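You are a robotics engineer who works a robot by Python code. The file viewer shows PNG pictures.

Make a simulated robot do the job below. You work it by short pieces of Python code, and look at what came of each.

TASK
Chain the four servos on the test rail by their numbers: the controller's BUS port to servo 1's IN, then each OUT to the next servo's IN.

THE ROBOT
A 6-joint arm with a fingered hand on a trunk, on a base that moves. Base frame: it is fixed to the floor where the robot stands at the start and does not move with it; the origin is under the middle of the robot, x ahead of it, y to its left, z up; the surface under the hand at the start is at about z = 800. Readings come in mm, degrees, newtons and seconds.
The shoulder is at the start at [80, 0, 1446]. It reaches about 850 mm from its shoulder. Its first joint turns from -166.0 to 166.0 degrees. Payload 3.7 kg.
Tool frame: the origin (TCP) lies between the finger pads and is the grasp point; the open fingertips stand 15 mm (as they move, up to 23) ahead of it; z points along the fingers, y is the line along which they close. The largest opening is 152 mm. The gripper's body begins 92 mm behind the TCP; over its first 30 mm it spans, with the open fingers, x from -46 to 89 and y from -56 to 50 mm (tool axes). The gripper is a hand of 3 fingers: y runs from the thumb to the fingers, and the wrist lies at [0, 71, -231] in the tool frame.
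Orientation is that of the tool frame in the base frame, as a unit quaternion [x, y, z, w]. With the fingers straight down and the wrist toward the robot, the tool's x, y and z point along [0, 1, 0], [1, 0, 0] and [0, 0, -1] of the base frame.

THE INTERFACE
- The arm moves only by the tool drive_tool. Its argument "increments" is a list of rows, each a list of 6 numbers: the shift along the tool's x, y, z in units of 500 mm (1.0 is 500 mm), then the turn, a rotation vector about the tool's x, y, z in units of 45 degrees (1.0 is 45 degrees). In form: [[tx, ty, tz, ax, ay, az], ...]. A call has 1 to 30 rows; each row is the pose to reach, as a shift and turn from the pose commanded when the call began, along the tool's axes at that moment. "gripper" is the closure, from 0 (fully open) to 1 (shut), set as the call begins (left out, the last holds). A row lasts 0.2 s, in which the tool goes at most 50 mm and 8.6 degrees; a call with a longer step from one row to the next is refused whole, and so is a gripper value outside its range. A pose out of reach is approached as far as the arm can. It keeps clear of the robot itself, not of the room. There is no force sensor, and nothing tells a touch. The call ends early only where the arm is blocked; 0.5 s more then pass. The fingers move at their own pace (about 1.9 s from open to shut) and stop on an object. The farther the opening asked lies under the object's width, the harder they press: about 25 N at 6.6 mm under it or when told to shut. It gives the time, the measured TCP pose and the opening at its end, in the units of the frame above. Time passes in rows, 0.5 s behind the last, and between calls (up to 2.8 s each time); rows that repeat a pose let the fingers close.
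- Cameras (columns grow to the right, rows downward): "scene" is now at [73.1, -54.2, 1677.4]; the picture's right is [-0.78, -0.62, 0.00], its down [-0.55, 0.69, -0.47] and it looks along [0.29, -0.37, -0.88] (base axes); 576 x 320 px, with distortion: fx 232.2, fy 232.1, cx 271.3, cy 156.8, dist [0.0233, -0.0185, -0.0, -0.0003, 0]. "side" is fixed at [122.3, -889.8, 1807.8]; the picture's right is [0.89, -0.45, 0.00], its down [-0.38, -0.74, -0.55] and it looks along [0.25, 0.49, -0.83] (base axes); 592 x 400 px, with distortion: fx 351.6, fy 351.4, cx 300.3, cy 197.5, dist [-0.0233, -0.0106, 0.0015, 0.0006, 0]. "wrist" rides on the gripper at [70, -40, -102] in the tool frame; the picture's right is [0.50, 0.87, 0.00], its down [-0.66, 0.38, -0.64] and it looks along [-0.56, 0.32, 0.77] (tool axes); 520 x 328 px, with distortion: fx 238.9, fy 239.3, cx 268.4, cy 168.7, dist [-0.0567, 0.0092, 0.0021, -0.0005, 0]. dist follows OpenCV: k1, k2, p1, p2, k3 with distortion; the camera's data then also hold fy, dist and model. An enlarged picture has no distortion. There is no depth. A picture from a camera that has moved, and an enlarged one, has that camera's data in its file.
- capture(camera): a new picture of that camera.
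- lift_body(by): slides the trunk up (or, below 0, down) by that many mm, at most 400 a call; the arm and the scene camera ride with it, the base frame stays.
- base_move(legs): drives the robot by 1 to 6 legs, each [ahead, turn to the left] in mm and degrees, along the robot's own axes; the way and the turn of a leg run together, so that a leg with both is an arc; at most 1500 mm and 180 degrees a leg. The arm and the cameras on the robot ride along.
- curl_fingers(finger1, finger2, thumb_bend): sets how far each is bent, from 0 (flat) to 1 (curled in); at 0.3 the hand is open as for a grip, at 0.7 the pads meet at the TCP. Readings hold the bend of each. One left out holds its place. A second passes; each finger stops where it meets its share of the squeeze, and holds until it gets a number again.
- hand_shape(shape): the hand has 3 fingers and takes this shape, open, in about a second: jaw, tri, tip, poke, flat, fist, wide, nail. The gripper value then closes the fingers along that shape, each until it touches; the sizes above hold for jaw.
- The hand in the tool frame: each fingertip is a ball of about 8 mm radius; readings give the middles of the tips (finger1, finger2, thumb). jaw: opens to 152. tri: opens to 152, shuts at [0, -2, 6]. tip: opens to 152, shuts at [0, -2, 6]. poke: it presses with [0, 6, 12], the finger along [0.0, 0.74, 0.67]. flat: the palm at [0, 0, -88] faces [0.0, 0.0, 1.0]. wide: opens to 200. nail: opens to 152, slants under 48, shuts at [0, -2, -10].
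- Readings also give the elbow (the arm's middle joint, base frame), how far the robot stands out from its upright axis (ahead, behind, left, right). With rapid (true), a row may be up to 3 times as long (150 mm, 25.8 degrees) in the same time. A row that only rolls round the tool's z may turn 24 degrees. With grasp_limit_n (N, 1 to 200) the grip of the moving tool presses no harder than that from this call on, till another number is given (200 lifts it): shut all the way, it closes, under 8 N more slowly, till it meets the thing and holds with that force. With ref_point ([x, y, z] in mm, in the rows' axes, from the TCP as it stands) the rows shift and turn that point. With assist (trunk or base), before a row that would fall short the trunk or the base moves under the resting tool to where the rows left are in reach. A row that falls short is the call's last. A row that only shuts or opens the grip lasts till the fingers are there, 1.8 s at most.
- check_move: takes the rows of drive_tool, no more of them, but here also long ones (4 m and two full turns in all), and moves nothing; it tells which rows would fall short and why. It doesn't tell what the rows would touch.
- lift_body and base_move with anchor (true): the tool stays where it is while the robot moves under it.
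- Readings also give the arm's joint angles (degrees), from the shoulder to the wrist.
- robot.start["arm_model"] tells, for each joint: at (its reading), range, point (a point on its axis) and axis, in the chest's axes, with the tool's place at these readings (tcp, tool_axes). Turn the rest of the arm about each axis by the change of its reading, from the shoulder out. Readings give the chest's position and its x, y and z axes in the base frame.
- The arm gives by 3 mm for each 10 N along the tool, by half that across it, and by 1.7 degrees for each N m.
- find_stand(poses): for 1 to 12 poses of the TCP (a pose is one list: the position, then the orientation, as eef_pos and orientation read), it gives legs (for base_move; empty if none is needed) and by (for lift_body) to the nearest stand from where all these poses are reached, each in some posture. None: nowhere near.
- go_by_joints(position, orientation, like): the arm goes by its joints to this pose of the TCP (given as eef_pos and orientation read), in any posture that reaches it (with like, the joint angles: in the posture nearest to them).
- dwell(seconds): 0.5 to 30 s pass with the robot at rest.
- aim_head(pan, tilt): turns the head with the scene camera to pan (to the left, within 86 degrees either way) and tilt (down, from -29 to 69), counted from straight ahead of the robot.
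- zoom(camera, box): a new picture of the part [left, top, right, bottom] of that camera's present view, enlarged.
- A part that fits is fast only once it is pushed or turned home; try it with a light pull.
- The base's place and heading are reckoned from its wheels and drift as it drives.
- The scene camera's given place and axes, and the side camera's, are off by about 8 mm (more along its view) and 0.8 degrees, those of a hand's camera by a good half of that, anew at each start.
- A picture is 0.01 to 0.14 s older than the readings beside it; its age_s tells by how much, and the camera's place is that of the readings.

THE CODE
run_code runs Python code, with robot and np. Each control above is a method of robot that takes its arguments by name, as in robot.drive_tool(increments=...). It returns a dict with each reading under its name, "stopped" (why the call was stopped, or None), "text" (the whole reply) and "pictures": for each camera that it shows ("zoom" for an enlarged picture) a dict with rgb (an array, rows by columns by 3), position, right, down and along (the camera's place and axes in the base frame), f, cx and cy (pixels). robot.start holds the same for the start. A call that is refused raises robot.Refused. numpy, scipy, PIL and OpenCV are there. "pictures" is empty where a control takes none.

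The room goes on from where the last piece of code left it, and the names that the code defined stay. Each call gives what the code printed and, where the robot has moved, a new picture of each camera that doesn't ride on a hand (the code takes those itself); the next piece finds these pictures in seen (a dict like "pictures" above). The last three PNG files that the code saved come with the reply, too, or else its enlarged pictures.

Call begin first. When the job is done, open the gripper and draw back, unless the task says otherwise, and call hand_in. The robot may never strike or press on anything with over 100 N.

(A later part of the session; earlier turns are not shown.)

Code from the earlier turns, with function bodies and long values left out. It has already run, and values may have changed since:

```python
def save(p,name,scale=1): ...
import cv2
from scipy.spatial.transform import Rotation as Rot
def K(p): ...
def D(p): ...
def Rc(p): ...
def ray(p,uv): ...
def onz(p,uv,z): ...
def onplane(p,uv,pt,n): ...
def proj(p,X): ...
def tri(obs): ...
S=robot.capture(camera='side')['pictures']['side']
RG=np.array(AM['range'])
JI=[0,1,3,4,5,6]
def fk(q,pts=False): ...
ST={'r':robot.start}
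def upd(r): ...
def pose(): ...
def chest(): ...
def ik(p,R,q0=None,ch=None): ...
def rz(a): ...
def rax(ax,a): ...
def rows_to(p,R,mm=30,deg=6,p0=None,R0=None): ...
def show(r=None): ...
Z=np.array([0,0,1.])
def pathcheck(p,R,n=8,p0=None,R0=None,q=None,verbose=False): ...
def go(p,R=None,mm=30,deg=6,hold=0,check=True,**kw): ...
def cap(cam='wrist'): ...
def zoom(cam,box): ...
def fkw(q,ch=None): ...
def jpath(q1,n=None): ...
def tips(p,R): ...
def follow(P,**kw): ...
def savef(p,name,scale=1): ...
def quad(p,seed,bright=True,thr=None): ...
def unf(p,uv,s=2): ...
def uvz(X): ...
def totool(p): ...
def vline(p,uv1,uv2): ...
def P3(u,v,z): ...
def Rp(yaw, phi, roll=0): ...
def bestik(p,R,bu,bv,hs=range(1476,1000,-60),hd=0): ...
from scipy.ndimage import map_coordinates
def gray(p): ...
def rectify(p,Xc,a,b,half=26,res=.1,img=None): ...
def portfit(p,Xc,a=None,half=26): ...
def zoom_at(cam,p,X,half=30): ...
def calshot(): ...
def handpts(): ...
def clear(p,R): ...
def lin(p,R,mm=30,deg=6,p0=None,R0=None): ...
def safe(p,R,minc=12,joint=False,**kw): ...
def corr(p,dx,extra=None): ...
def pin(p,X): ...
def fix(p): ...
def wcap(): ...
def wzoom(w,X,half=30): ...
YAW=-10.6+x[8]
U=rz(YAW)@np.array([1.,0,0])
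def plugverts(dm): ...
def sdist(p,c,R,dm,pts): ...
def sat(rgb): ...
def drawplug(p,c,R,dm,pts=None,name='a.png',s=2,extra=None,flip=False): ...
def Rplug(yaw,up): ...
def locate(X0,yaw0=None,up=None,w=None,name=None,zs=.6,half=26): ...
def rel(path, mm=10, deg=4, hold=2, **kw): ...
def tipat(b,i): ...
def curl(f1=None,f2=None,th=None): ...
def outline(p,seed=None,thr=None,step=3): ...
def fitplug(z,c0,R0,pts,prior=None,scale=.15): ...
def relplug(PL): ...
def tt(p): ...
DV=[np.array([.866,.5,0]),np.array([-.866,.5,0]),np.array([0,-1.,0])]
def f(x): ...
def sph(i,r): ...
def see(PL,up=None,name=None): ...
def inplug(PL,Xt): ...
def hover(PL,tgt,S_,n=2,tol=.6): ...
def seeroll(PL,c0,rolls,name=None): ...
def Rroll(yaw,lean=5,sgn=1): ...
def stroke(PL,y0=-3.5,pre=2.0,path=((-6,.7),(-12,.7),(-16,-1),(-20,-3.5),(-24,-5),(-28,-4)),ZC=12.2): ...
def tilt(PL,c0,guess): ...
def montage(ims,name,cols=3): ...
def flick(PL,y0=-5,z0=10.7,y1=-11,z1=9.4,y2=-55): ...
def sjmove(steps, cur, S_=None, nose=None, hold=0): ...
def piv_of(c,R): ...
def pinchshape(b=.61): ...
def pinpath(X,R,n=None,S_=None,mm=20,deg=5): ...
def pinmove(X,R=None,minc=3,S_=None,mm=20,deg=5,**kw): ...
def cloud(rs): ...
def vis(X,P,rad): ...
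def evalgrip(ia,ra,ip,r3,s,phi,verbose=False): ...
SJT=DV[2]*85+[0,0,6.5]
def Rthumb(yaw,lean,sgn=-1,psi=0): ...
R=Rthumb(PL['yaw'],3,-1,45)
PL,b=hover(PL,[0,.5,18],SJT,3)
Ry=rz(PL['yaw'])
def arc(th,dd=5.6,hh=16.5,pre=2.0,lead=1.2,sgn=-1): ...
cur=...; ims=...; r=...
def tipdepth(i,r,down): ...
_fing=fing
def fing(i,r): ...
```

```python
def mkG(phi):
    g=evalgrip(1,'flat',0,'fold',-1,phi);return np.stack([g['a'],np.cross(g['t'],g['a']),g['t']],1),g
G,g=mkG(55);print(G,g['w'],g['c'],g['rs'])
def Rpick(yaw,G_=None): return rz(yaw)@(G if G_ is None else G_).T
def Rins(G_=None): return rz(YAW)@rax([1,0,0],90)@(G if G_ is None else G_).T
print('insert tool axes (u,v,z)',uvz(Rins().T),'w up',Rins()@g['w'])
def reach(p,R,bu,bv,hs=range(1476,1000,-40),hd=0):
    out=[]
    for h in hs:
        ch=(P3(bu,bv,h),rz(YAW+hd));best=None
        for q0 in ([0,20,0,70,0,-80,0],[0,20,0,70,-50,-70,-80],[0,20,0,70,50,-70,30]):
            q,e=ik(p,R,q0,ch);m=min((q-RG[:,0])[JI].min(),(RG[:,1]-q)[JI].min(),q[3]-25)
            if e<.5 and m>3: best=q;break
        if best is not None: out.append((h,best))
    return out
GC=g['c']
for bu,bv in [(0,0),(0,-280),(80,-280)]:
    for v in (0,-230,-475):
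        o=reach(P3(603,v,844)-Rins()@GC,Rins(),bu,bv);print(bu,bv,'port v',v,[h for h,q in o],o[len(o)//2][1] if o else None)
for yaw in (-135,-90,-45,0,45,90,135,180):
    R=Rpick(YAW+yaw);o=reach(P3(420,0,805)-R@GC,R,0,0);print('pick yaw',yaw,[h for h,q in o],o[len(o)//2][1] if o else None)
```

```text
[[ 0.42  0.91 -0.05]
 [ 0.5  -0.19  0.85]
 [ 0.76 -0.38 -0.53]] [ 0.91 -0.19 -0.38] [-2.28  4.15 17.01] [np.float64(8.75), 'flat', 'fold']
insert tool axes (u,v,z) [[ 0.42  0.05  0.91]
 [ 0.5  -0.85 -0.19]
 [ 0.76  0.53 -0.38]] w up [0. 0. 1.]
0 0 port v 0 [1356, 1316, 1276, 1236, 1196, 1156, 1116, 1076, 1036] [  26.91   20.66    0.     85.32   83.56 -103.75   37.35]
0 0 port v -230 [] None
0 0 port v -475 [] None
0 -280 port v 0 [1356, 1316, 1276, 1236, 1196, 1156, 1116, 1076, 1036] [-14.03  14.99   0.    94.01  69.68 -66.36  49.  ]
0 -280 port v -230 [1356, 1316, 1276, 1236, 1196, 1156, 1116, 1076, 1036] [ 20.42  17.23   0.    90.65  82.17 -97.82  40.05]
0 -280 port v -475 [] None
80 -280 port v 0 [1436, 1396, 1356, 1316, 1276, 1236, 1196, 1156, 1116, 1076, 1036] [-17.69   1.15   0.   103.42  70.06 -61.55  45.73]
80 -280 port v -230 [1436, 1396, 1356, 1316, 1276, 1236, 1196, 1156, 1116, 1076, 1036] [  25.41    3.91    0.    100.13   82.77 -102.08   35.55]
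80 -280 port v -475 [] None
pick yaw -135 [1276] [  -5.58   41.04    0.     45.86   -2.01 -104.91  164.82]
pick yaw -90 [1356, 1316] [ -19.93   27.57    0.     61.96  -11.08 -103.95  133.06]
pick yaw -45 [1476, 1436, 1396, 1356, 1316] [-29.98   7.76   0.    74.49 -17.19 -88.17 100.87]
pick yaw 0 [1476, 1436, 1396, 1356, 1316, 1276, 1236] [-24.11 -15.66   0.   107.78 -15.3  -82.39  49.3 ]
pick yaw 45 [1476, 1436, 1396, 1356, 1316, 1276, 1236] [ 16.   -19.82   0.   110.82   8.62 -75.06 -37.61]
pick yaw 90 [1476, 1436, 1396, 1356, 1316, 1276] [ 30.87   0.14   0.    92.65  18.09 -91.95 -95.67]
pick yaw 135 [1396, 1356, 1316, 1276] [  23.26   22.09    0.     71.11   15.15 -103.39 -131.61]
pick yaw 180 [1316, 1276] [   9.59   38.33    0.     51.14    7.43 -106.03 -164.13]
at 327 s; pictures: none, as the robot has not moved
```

```python
def outline(p,seed=None,thr=None,step=3,roi=None):
    rgb=cv2.GaussianBlur(p['rgb'].astype(np.float32),(0,0),1.);R_,G_,B_=rgb.transpose(2,0,1);st=sat(rgb)
    m=((R_>.945*B_)&(G_<1.09*R_)&(R_>105)&(st<.24)).astype('uint8')
    if roi is not None: m&=roi
    m=cv2.morphologyEx(m,cv2.MORPH_OPEN,np.ones((3,3)));m=cv2.morphologyEx(m,cv2.MORPH_CLOSE,np.ones((3,3)))
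    n,lab,stt,cen=cv2.connectedComponentsWithStats(m)
    l=1+stt[1:,4].argmax() if seed is None else 1+np.argmin([np.linalg.norm(cen[i]-seed)+(1e4 if stt[i,4]<600 else 0) for i in range(1,n)])
    m=(lab==l).astype('uint8');c=max(cv2.findContours(m,cv2.RETR_EXTERNAL,cv2.CHAIN_APPROX_NONE)[0],key=len)[::step,0].astype(float)
    mb=cv2.GaussianBlur(m.astype(np.float32),(0,0),2.5);gy,gx=np.gradient(mb);h,w=m.shape
    nn=-np.stack([map_coordinates(gx,c.T[::-1],order=1),map_coordinates(gy,c.T[::-1],order=1)],1);nn/=np.linalg.norm(nn,axis=1)[:,None]+1e-9
    g=cv2.GaussianBlur(p['rgb'][...,0].astype(np.float32),(0,0),.6);ks=np.arange(-5,4.01,.25);out=[]
    for a,b in zip(c,nn):
        if not(4<a[0]<w-5 and 4<a[1]<h-5): continue
        o=np.clip(np.round(a+b*5).astype(int),0,[w-1,h-1]);col=rgb[o[1],o[0]]
        if col[1]>1.35*col[0]+4 or col[0]>1.25*col[2]+6: continue      # finger or cable in front
        x=a+ks[:,None]*b;pr=map_coordinates(g,x.T[::-1],order=1,mode='nearest');d=-np.diff(pr)
        if pr[0]-pr[-1]<30: continue
        wv=np.clip(d-d.max()*.4,0,None);out.append(wv@((x[1:]+x[:-1])/2)/wv.sum())
    return np.array(out),m
safe(PL['c']+Z*110-Ry[:,1]*20,Rthumb(PL['yaw'],50,-1,45));show()
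upd(robot.hand_shape(shape='flat'));r=upd(robot.dwell(seconds=3));print(r['fingertips'])
r=curl(f1=.6);r=upd(robot.dwell(seconds=1.5));print(r['fingertips'],r['bend'])
PL=locate(PL['c'],PL['yaw'],False,name='a.png')
for b_ in (.66,.7,.73,.6):
    r=curl(f1=b_);print(b_,r['fingertips'],r['bend'])
save(wcap(),'b.png',2)
```

```text
Traceback (most recent call last):
  File "code65", line 20, in <module>
    safe(PL['c']+Z*110-Ry[:,1]*20,Rthumb(PL['yaw'],50,-1,45));show()
    ~~~~^^^^^^^^^^^^^^^^^^^^^^^^^^^^^^^^^^^^^^^^^^^^^^^^^^^^^
  File "code17", line 27, in safe
    if c.min()<minc: raise Exception(f'clearance {c} joint={not ok}')
                     ^^^^^^^^^^^^^^^^^^^^^^^^^^^^^^^^^^^^^^^^^^^^^^^^
Exception: clearance [ 10.48 138.58 328.18] joint=False
at 327 s; pictures: none, as the robot has not moved
```

```python
safe(PL['c']+Z*135-Ry[:,1]*20,Rthumb(PL['yaw'],50,-1,45));show()
upd(robot.hand_shape(shape='flat'));r=upd(robot.dwell(seconds=3));print(r['fingertips'])
r=curl(f1=.6);r=upd(robot.dwell(seconds=1.5));print(r['fingertips'],r['bend'])
for b_ in (.66,.7,.73,.6):
    r=curl(f1=b_);print(b_,r['fingertips'],r['bend'])
R=Rpick(PL['yaw']);safe(PL['c']+Z*50-R@GC,R);show()
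PL=locate(PL['c'],PL['yaw'],False,name='a.png')
save(wcap(),'b.png',2)
```

```text
err [-12.61  65.94 -71.36] time_s: 327.8
eef_pos: [399.3, -118.7, 868.2]
orientation: [0.41, 0.679, 0.144, 0.592]
opening: 151.2
shape: jaw
bend: [0.3, 0.3, 0.3]
fingertips: [[73.0, 41.7, 5.7], [-73.5, 41.8, 5.4], [-0.9, -84.1, 6.0]]
joint angles: [3.2, -22.5, 0.0, 91.9, -54.7, -46.8, 19.0]
elbow: [-18.1, 6.1, 1102.4]
out of 
t 327.8 pos [399.3, -118.7, 868.2] q [0.41, 0.679, 0.144, 0.592] open 151.2 J [3.2, -22.5, 0.0, 91.9, -54.7, -46.8, 19.0] chest [-0.9, -0.3, 1430.6]
[[15.8, 9.4, 14.7], [-16.5, 9.0, 15.0], [0.3, 34.9, -12.3]]
[[23.5, 14.9, 6.2], [-16.5, 9.0, 15.0], [0.3, 34.9, -12.3]] [0.6, 0.61, 0.78]
0.66 [[14.1, 8.1, 6.3], [-16.5, 9.0, 15.0], [0.3, 34.9, -12.3]] [0.66, 0.61, 0.78]
0.7 [[7.1, 4.0, 6.0], [-16.5, 9.0, 15.0], [0.3, 34.9, -12.3]] [0.7, 0.61, 0.78]
0.73 [[2.7, 0.5, 2.2], [-16.5, 9.0, 15.0], [0.3, 34.9, -12.3]] [0.73, 0.61, 0.78]
0.6 [[21.5, 11.5, 5.8], [-16.5, 9.0, 15.0], [0.3, 34.9, -12.3]] [0.62, 0.61, 0.78]
Traceback (most recent call last):
  File "code66", line 6, in <module>
    R=Rpick(PL['yaw']);safe(PL['c']+Z*50-R@GC,R);show()
                       ~~~~^^^^^^^^^^^^^^^^^^^^^
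  File "code17", line 27, in safe
    if c.min()<minc: raise Exception(f'clearance {c} joint={not ok}')
                     ^^^^^^^^^^^^^^^^^^^^^^^^^^^^^^^^^^^^^^^^^^^^^^^^
Exception: clearance [  3.38 172.42 383.29] joint=False
at 338 s; pictures: scene, side
```

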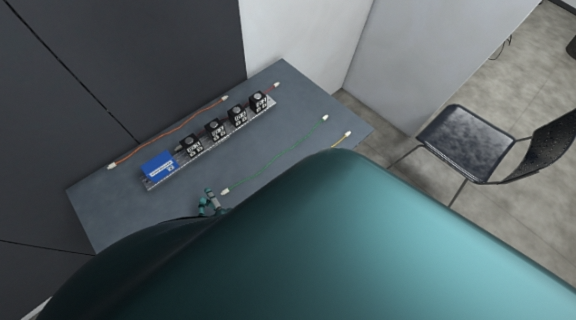

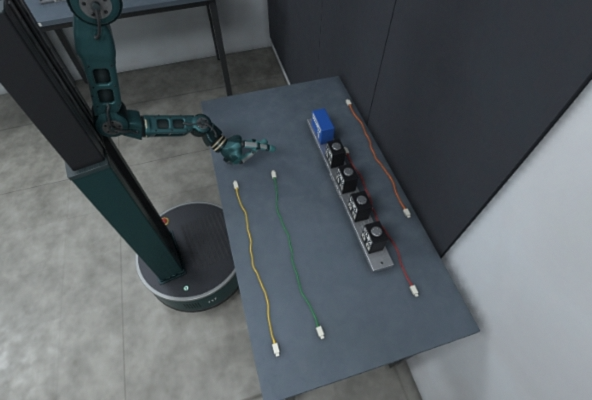

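```python
p,R=pose()
print(robot.check_move(increments=rows_to(p+Z*40,R))['text'][:400])
print(robot.check_move(increments=rows_to(p+Z*20+U*60,R))['text'][:400])
def follow(P,**kw):
    for i in range(0,len(P),30):
        p0,R0=pose()
        rows=[list(np.r_[R0.T@(p-p0)/500,np.degrees(Rot.from_matrix(R0.T@R).as_rotvec())/45]) for p,R in P[i:i+30]]
        t=robot.check_move(increments=rows)['text']
        if not t.startswith('every row'): raise Exception(t[:400])
        r=upd(robot.drive_tool(increments=rows,**kw))
        a,B=pose(); e=a-P[min(i+29,len(P)-1)][0]
        if np.linalg.norm(e)>9 or r['stopped']: raise Exception(f"err {e} {r['stopped']} {r['text'][250:700]}")
    return r
_rel=rel
def rel(path,**kw):
    r=_rel(path,**kw)
    if 'out of' in r['text'] or 'short' in r['text']: raise Exception(r['text'][250:700])
    return r
```

```text
would fall short: row 1, 2 (row 1: the arm would meet the robot's body; short by 21.0 mm and 0.0 degrees; no clear posture reaches the last pose from here; it does with the base -100.0 mm ahead and 0.0 to the left; it does with the tool turned by [1.0, 11.0, -10.0] degrees about the base axes; with assist the robot looks for a place from which the rows are in reach)
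fingertips at the last pose, as
every row is in reach
fingertips at the last pose, as now bent (base frame): [[469.0, -108.0, 882.0], [475.0, -139.0, 903.0], [461.0, -103.0, 916.0]]
at 338 s; pictures: scene, side
```

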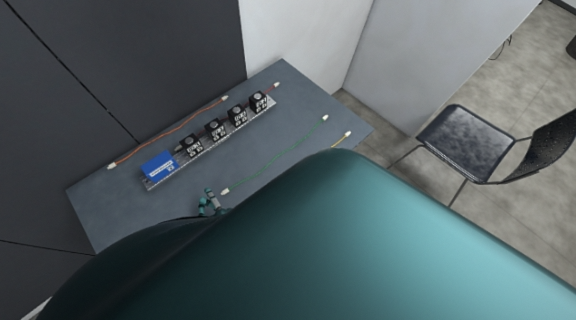

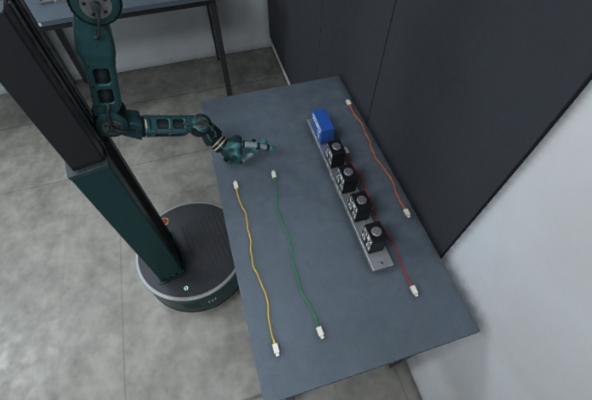

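```python
RG[1,0]=-19
def handrs():
    ft=np.array(ST['r']['fingertips']);rs=[]
    for i,t in enumerate(ft):
        rs.append('flat' if t[2]>11.5 else 'fold' if (i==2 and t[1]>31 and t[2]>-20) else float(t@DV[i]))
    return rs
def handpts():
    P,rad,own=cloud(handrs());rad=rad.copy();rad[(own%3==2)&(own<9)]=8.5;return P,rad
p,R=pose();rel([U*60+Z*20,U*70+Z*50],mm=20);show()
R=Rpick(PL['yaw']);safe(PL['c']+Z*60-R@GC,R);show()
PL=locate(PL['c'],PL['yaw'],False,name='a.png')
save(wcap(),'b.png',2)
```

```text
t 339.6 pos [466.9, -128.5, 919.9] q [0.411, 0.679, 0.145, 0.591] open 22.0 J [5.0, -14.8, 0.0, 98.5, -45.0, -54.8, 3.3] chest [-0.7, -0.4, 1430.6]
t 342.3 pos [382.3, -192.0, 869.2] q [0.305, 0.819, 0.445, 0.196] open 22.0 J [58.0, 10.5, 0.0, 76.4, 18.2, -89.2, -106.7] chest [0.5, -0.7, 1431.0]
plug [ 417.46 -108.07  804.91] yaw(table) 84.0 flat cost [(np.float64(0.02), False)] 139
at 342 s; pictures: scene, side, a.png, b.png
```

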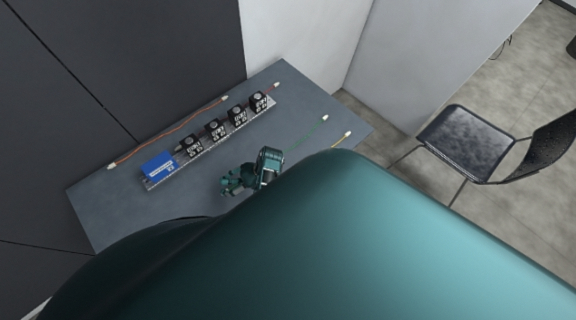

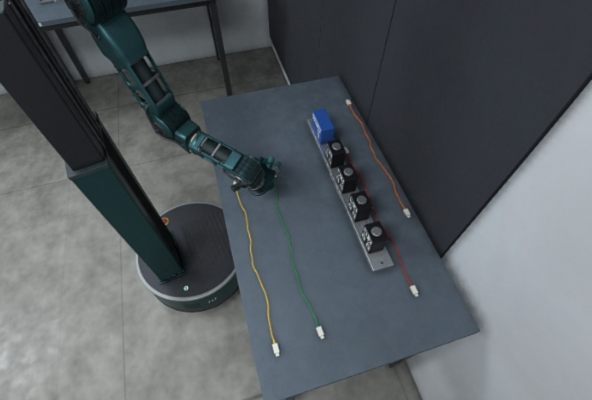

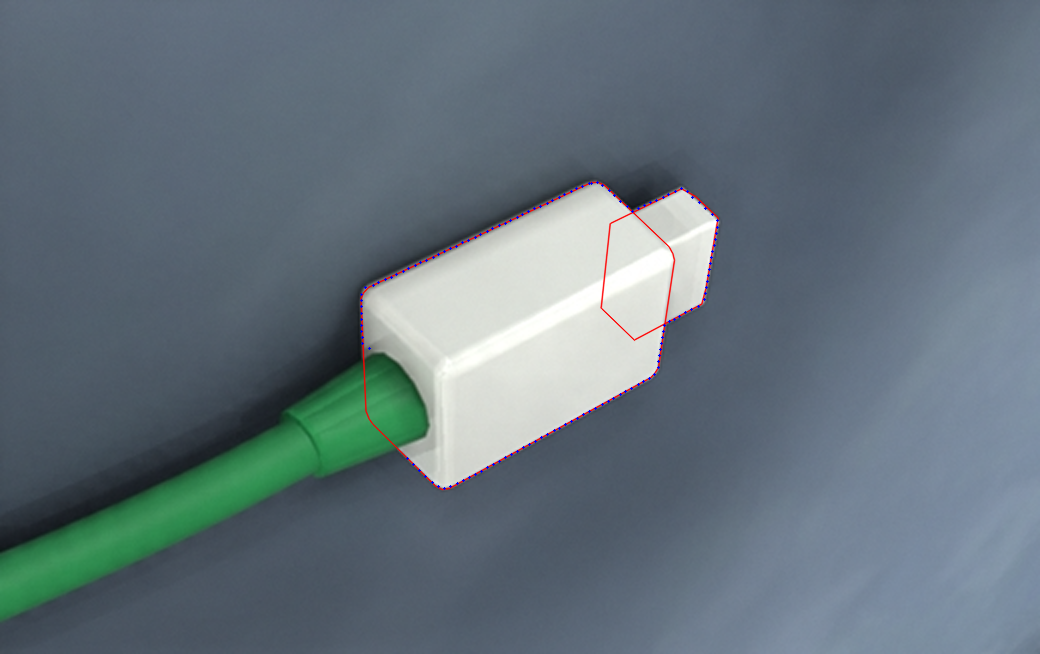

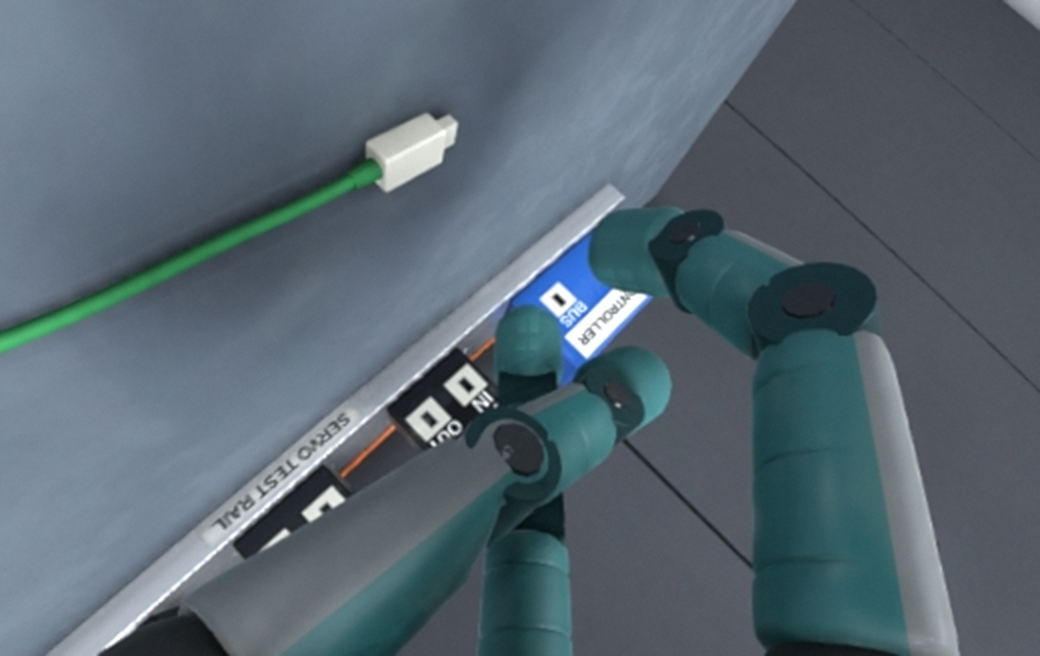

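```python
AN=np.array([-16.3,9.2,15.3]);Ry=rz(PL['yaw'])
R=Rpick(PL['yaw']);pinmove(PL['c']+Ry@[-5,-18,18],R,S_=AN)
PL,b=hover(PL,[-5,-17.5,10],AN,3);print(PL['tool'][1].T@PL['R'],clear(*pose()))
for dz in [b[2]-6,1,1,1,1]:
    r=rel([-Z*dz],hold=1);P2=see(PL);print(round(dz,1),inplug(P2,AN),round(P2['cost'],2),r['fingertips'][:2],clear(*pose())[0].round(1))
P2=see(PL,name='a.png');save(zoom_at('side',S,PL['c']-Ry[:,0]*40,110),'b.png',2)
```

```text
hover [ -4.69 -17.78   9.27] 0.15
[[ 0.42  0.91 -0.05]
 [ 0.5  -0.19  0.84]
 [ 0.76 -0.38 -0.54]] [  6.06 175.55 386.55]
3.3 [ -4.96 -17.38   5.46] 0.18 [[24.0, 14.0, 5.9], [-16.5, 9.0, 15.0]] 1.8
1 [ -5.94 -17.37   4.72] 0.13 [[24.0, 14.0, 5.9], [-16.5, 9.0, 15.0]] -0.1
1 [ -6.   -17.04   3.67] 0.27 [[24.0, 14.0, 5.9], [-16.5, 9.0, 15.0]] -1.1
1 [ -6.01 -17.54   3.56] 0.19 [[24.0, 14.0, 5.9], [-16.5, 9.0, 15.0]] -0.4
1 [ -7.46 -16.27   2.67] 0.4 [[24.0, 14.0, 5.9], [-16.5, 9.0, 15.0]] -1.5
at 348 s; pictures: scene, side, a.png, b.png
```

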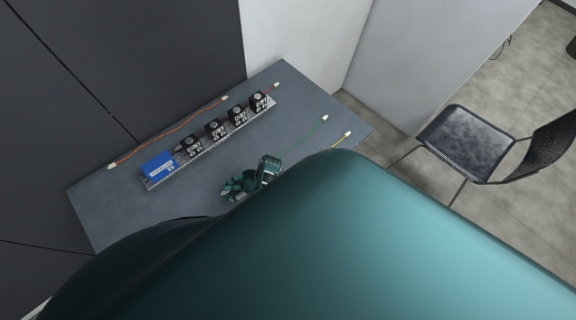

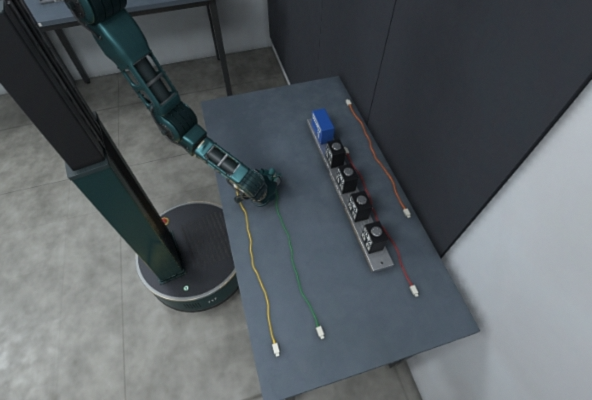

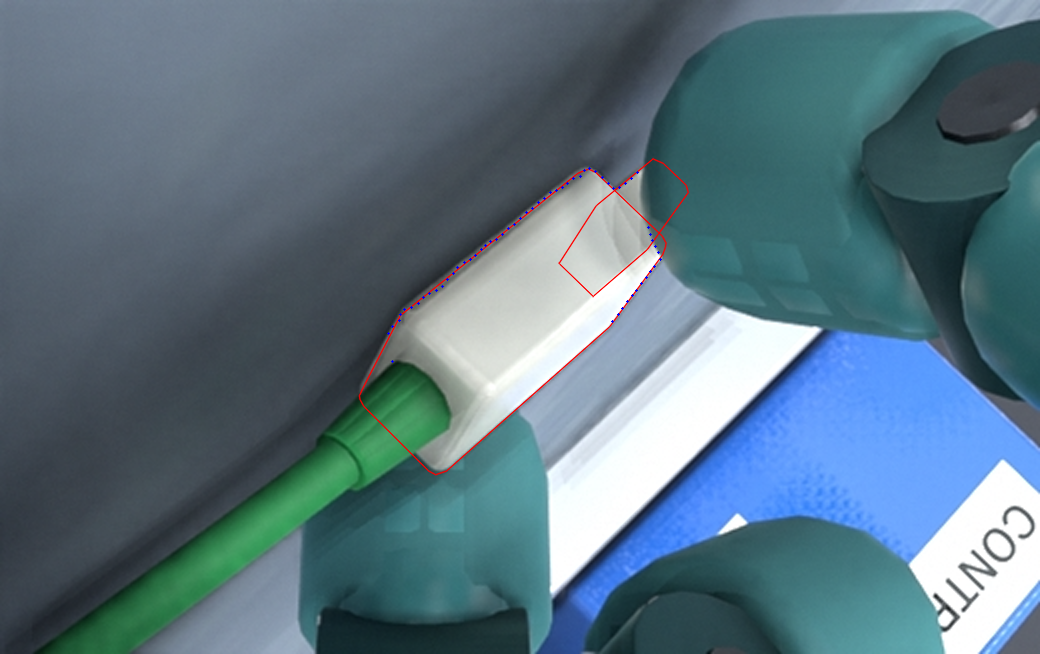

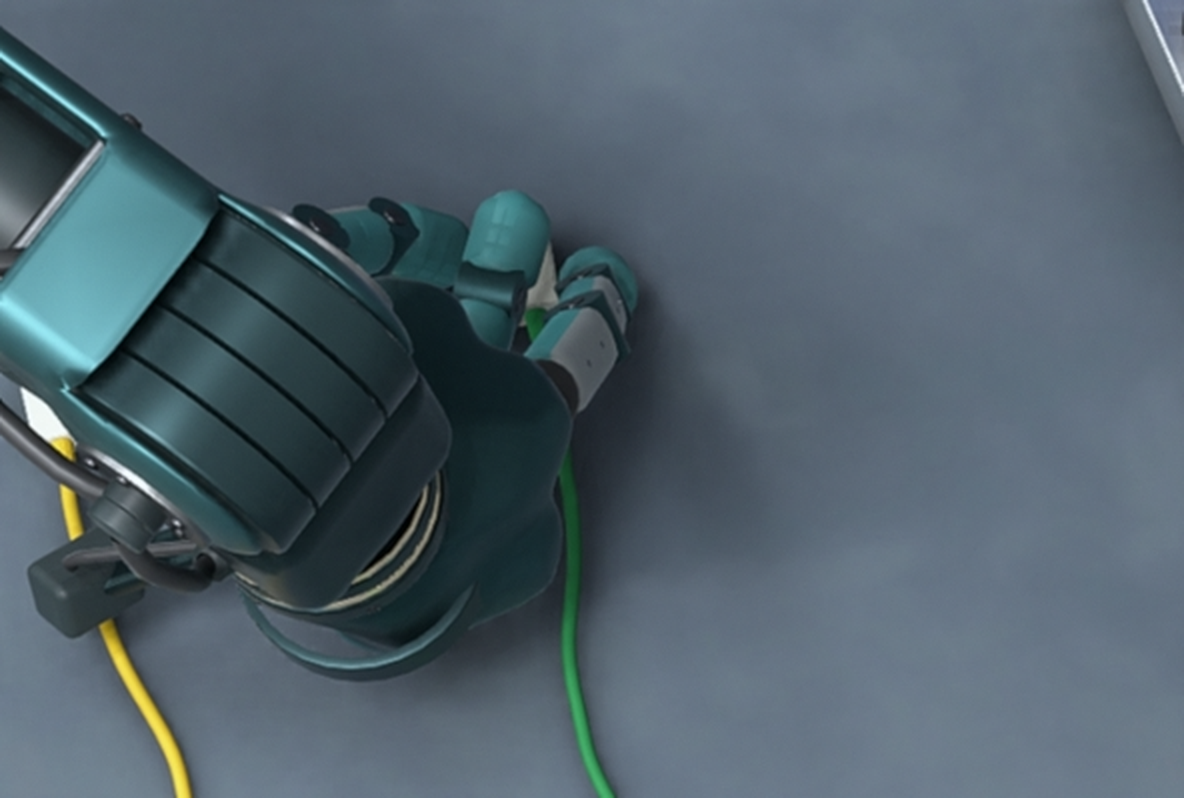

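```python
rel([Z*.7+Ry@[1,1,0]]);box=[215,115,335,190]
r=curl(f1=.66);ims=[zoom('wrist',box)['rgb']];print(r['fingertips'])
r=curl(f1=.76);ims.append(zoom('wrist',box)['rgb']);print(r['fingertips'],r['bend'])
r=rel([Z*8],mm=3);ims.append(zoom('wrist',box)['rgb']);print(r['fingertips'],r['bend'])
for t in (2,4,8):
    r=upd(robot.dwell(seconds=t));ims.append(zoom('wrist',box)['rgb']);print(r['fingertips'],r['bend'])
montage(ims,'a.png',3)
```

```text
[[14.4, 8.3, 6.2], [-16.5, 9.0, 15.0], [0.3, 34.9, -12.3]]
[[0.7, 0.2, -1.4], [-22.0, 12.5, 16.1], [0.3, 34.9, -12.3]] [0.75, 0.57, 0.78]
[[-3.5, -2.0, -2.9], [-16.2, 9.2, 14.4], [0.3, 34.9, -12.3]] [0.77, 0.6, 0.81]
[[-3.0, -0.9, -3.1], [-16.2, 9.2, 14.4], [0.3, 34.9, -12.3]] [0.76, 0.6, 0.81]
[[-3.0, -0.9, -3.1], [-16.2, 9.2, 14.4], [0.3, 34.9, -12.3]] [0.76, 0.6, 0.81]
[[-3.0, -0.9, -3.1], [-16.2, 9.2, 14.4], [0.3, 34.9, -12.3]] [0.76, 0.6, 0.81]
at 366 s; pictures: scene, side, a.png
```

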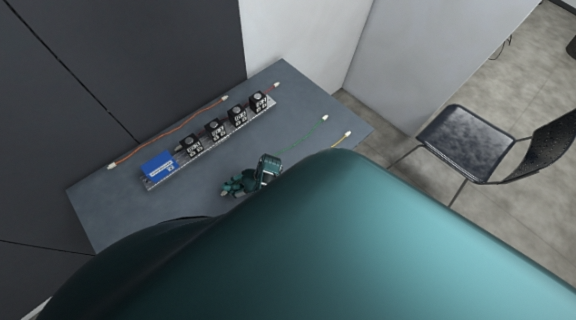

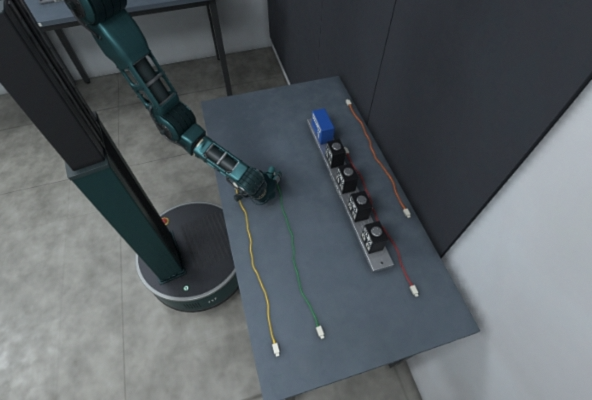

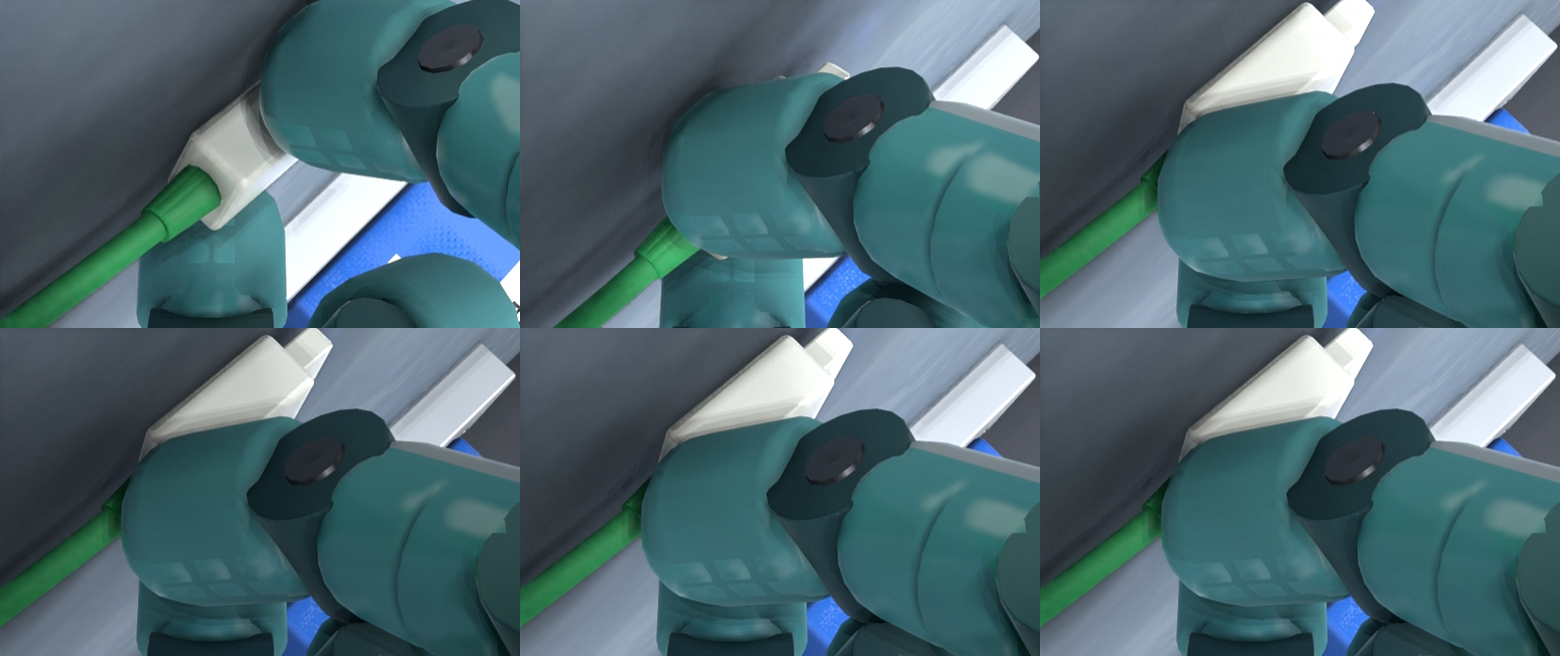

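```python
rel([Z*25]);curl(f1=.6);r=curl(f2=.6);upd(robot.dwell(seconds=2));r=curl(.655,.655);print(r['fingertips'],r['bend'])
PL=locate(PL['c'],PL['yaw'],False);Ry=rz(PL['yaw'])
B2=np.array([-15,8.66,6.2]);B1=B2*[-1,1,1]
R=Rp(PL['yaw']-YAW,50,-6);pinmove(PL['c']+Ry@[0,-4.7,26],R,S_=B2)
PL,b=hover(PL,[0,-4.7,18],B2,3);print(clear(*pose()));see(PL,name='a.png')
for dz in [b[2]-14.5,1,1,1]:
    r=rel([-Z*dz],hold=1);P2=see(PL);tp,tR=P2['tool'];print(round(dz,1),inplug(P2,B2),round(P2['cost'],2),P2['n'],Ry.T@(tp+tR@B2-PL['c']),r['fingertips'][:2])
see(PL,name='b.png');
```

```text
[[15.8, 8.7, 6.1], [-14.7, 8.8, 6.1], [0.5, 36.2, -11.9]] [0.65, 0.65, 0.78]
plug [ 417.84 -104.67  804.81] yaw(table) 92.3 flat cost [(np.float64(0.193), False)] 124
hover [ 0.02 -5.21 18.42] 0.14
[ 10.75 158.36 369.36]
3.9 [-1.22 -4.08 15.54] 0.43 104 [-0.83 -4.74 14.75] [[15.8, 8.7, 6.1], [-14.7, 8.8, 6.1]]
1 [-1.53 -3.81 15.95] 0.52 103 [-1.83 -4.66 15.96] [[15.8, 8.7, 6.1], [-14.8, 7.9, 6.7]]
1 [-1.03 -4.5  14.81] 0.34 104 [ 0.11 -4.87 13.9 ] [[15.8, 8.7, 6.1], [-15.9, 8.6, 4.2]]
1 [-5.19 -0.81 10.17] 1.06 93 [-1.51 -5.79 12.26] [[15.8, 8.7, 6.1], [-19.4, 11.6, 5.6]]
at 380 s; pictures: scene, side, a.png, b.png
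```

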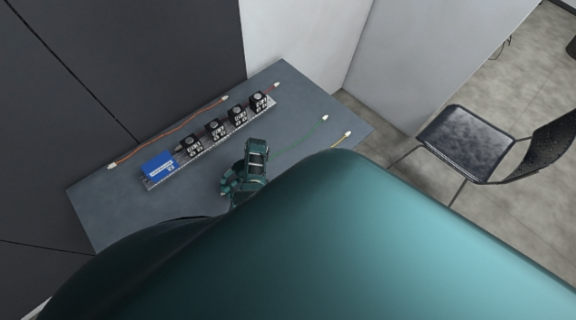

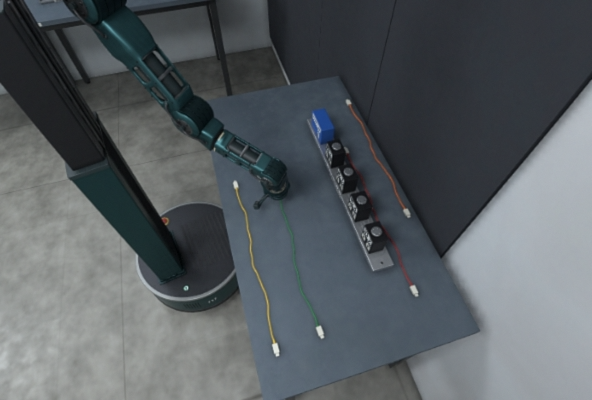

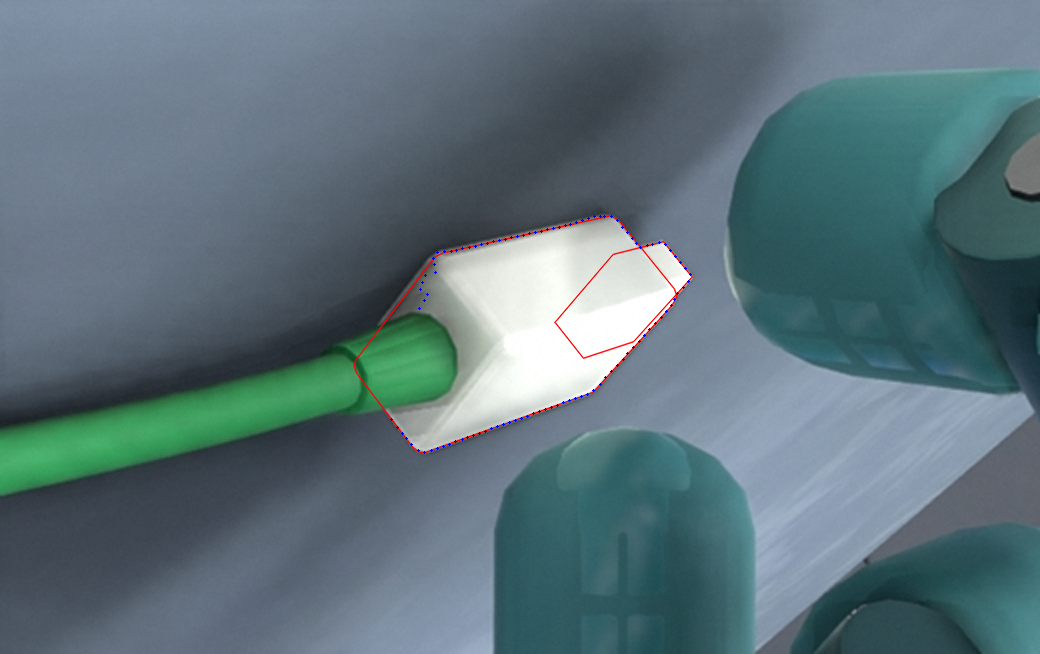

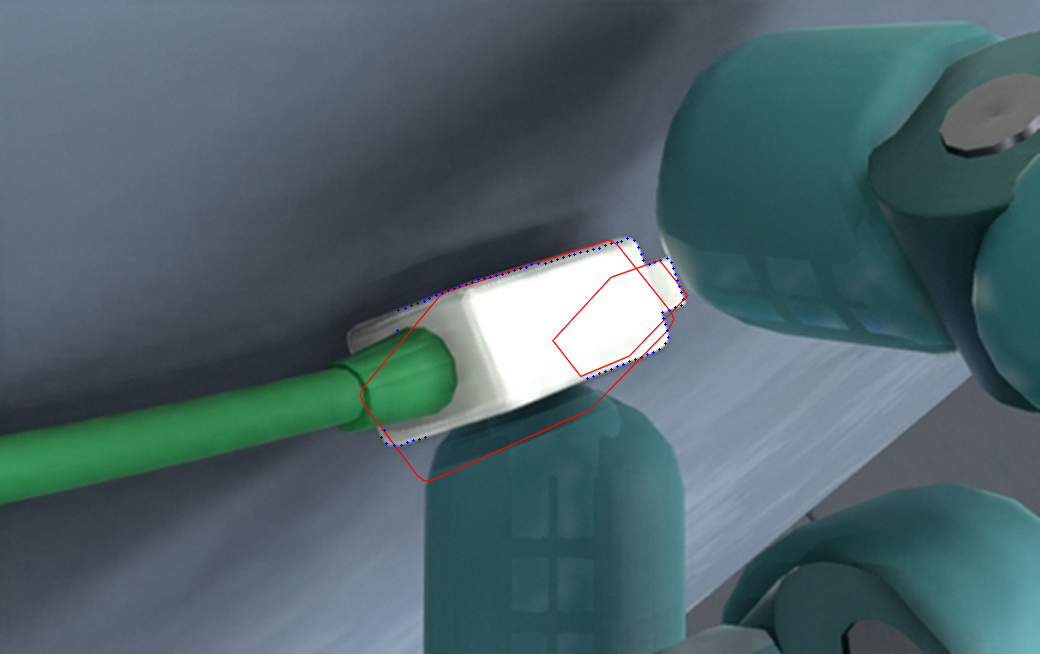

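```python
ims=[];box=[225,120,325,185];cur=(0,0,-6)
for st in [(-2.5,-.7,-6),(-5,-1.5,-6),(-7.5,-2.3,-6),(-10,-3,-6),(-12,-3.6,-4),(-14,-4.4,0)]:
    r=sjmove([st],cur,B2);cur=st;tp,tR=pose();ft=np.array(r['fingertips'])
    print(st,Ry.T@(tp+tR@ft[1]-PL['c']),Ry.T@(tp+tR@ft[0]-PL['c']),ft[:2].ravel());ims.append(zoom('wrist',box)['rgb'])
montage(ims,'a.png',3)
```

```text
(-2.5, -0.7, -6) [ 0.45 -9.   13.58] [-0.62 22.04 10.4 ] [ 15.8   8.7   6.1 -15.4   9.1   7.3]
(-5, -1.5, -6) [  1.87 -12.34  12.48] [ 0.11 19.45  5.94] [ 13.8   8.    6.1 -18.5  11.6   5.5]
(-7.5, -2.3, -6) [  1.63 -13.27   8.84] [ 0.33 17.79  6.7 ] [ 15.2   9.3   5.8 -15.9   9.3   7.6]
(-10, -3, -6) [  0.91 -14.58   9.01] [-0.16 17.35  6.59] [ 16.1   9.3   6.1 -15.9   9.3   7.6]
(-12, -3.6, -4) [ -0.16 -18.69   7.85] [-2.94 12.27  6.  ] [ 15.1   7.8   5.1 -15.9   9.3   7.6]
(-14, -4.4, 0) [  0.04 -20.15   5.97] [-1.39 11.06  7.1 ] [ 15.3   9.3   5.7 -15.9   9.3   7.6]
at 384 s; pictures: scene, side, a.png
```

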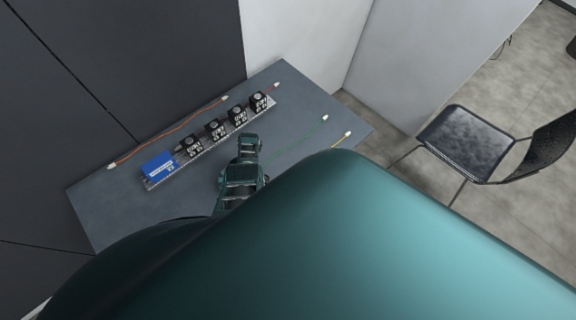

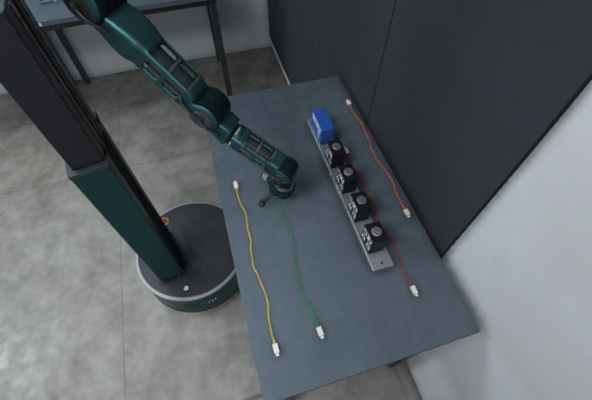

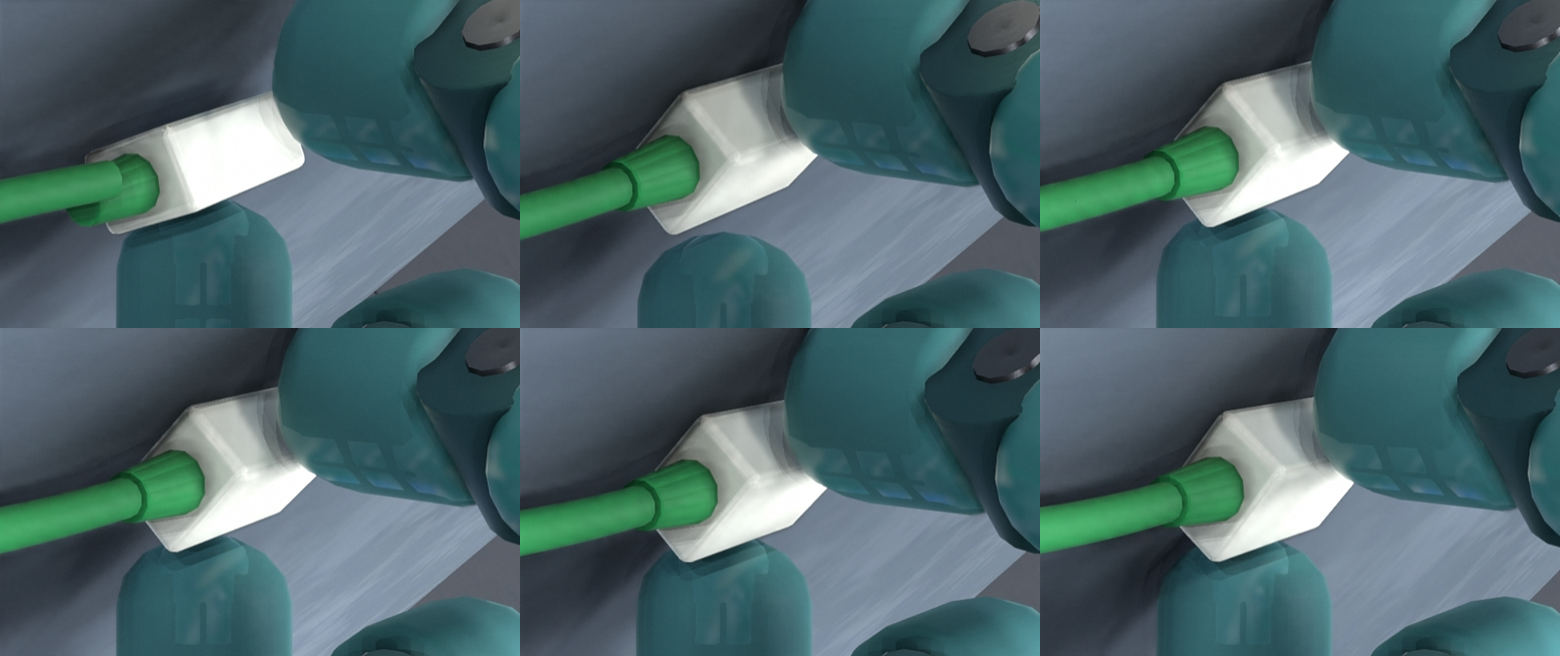

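```python
curl(.61,.61);rel([Z*15]);PL=locate(PL['c']+Ry@[0,-5,0],PL['yaw'],False);Ry=rz(PL['yaw'])
PB=np.array([0,7.8,6.8])
R=Rp(PL['yaw']-YAW,55,0);pinmove(PL['c']+Ry@[-4,0,16],R,S_=PB)
PL,b=hover(PL,[-4,0,9],PB,3);print(clear(*pose()))
rel([-Z*(b[2]-4.0)]);P2=see(PL,name='a.png');print(inplug(P2,PB),P2['cost'],clear(*pose()))
box=[215,115,335,190];r=curl(.7,.7);print(r['fingertips']);ims=[zoom('wrist',box)['rgb']]
r=rel([Z*8],mm=3);ims.append(zoom('wrist',box)['rgb']);print(r['fingertips'],r['bend'])
for t in (2,4,8,15):
    r=upd(robot.dwell(seconds=t));ims.append(zoom('wrist',box)['rgb']);print(r['fingertips'],r['bend'])
montage(ims,'b.png',3)
```

```text
plug [ 420.1  -108.8   804.25] yaw(table) 87.3 flat cost [(np.float64(0.014), False)] 111
Traceback (most recent call last):
  File "code73", line 3, in <module>
    R=Rp(PL['yaw']-YAW,55,0);pinmove(PL['c']+Ry@[-4,0,16],R,S_=PB)
                             ~~~~~~~^^^^^^^^^^^^^^^^^^^^^^^^^^^^^^
  File "code54", line 9, in pinmove
    if e>.5: raise Exception(f'unreachable {e:.1f} {q}')
             ^^^^^^^^^^^^^^^^^^^^^^^^^^^^^^^^^^^^^^^^^^^
Exception: unreachable 1.1 [  50.36   40.16    0.     13.5    13.16  -63.35 -134.53]
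at 386 s; pictures: scene, side, 919_zoom.png
```

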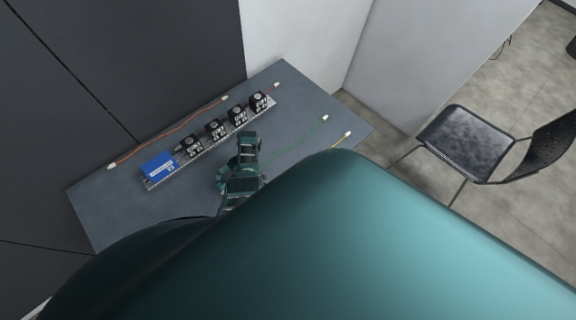

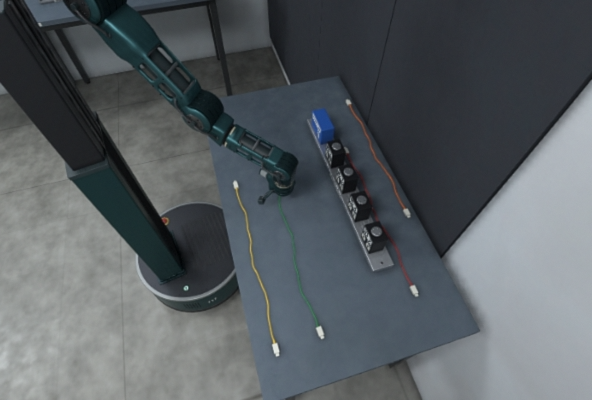

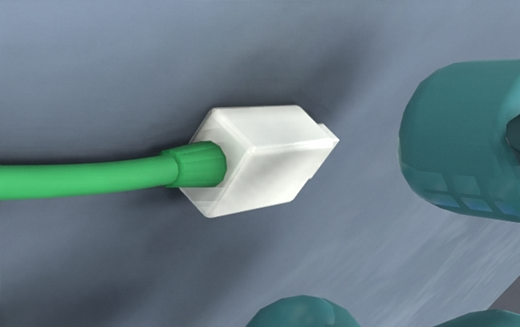

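```python
rel([Z*15]);upd(robot.lift_body(by=-90,anchor=True));show()
R=Rp(PL['yaw']-YAW,55,0);pinmove(PL['c']+Ry@[-4,0,18],R,S_=PB)
PL,b=hover(PL,[-4,0,9],PB,3);print(clear(*pose()))
rel([-Z*(b[2]-4.0)]);P2=see(PL,name='a.png');print(inplug(P2,PB),P2['cost'],clear(*pose()))
box=[215,115,335,190];r=curl(.7,.7);print(r['fingertips']);ims=[zoom('wrist',box)['rgb']]
r=rel([Z*8],mm=3);ims.append(zoom('wrist',box)['rgb']);print(r['fingertips'],r['bend'])
for t in (2,4,8,15):
    r=upd(robot.dwell(seconds=t));ims.append(zoom('wrist',box)['rgb']);print(r['fingertips'],r['bend'])
montage(ims,'b.png',3)
```

```text
t 389.0 pos [392.4, -186.3, 838.6] q [0.061, 0.904, 0.422, 0.03] open 21.7 J [47.1, 23.5, 0.0, 74.0, 8.2, -103.6, -127.7] chest [0.8, -0.7, 1340.2]
hover [-4.42  0.38  8.11] 0.2
[  7.59 138.84 349.84]
[-5.48  1.13  4.78] 0.20452726582818437 [  4.89 139.41 350.41]
[[13.2, 7.9, 10.5], [-13.2, 6.7, 9.4], [0.5, 36.2, -11.9]]
[[13.2, 7.9, 10.5], [-13.2, 6.7, 9.4], [0.5, 36.2, -11.9]] [0.65, 0.65, 0.78]
[[13.2, 7.9, 10.5], [-13.2, 6.7, 9.4], [0.5, 36.2, -11.9]] [0.65, 0.65, 0.78]
[[13.2, 7.9, 10.5], [-13.2, 6.7, 9.4], [0.5, 36.2, -11.9]] [0.65, 0.65, 0.78]
[[13.2, 7.9, 10.5], [-13.2, 6.7, 9.4], [0.5, 36.2, -11.9]] [0.65, 0.65, 0.78]
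[[13.2, 7.9, 10.5], [-13.2, 6.7, 9.4], [0.5, 36.2, -11.9]] [0.65, 0.65, 0.78]
at 423 s; pictures: scene, side, a.png, b.png
```

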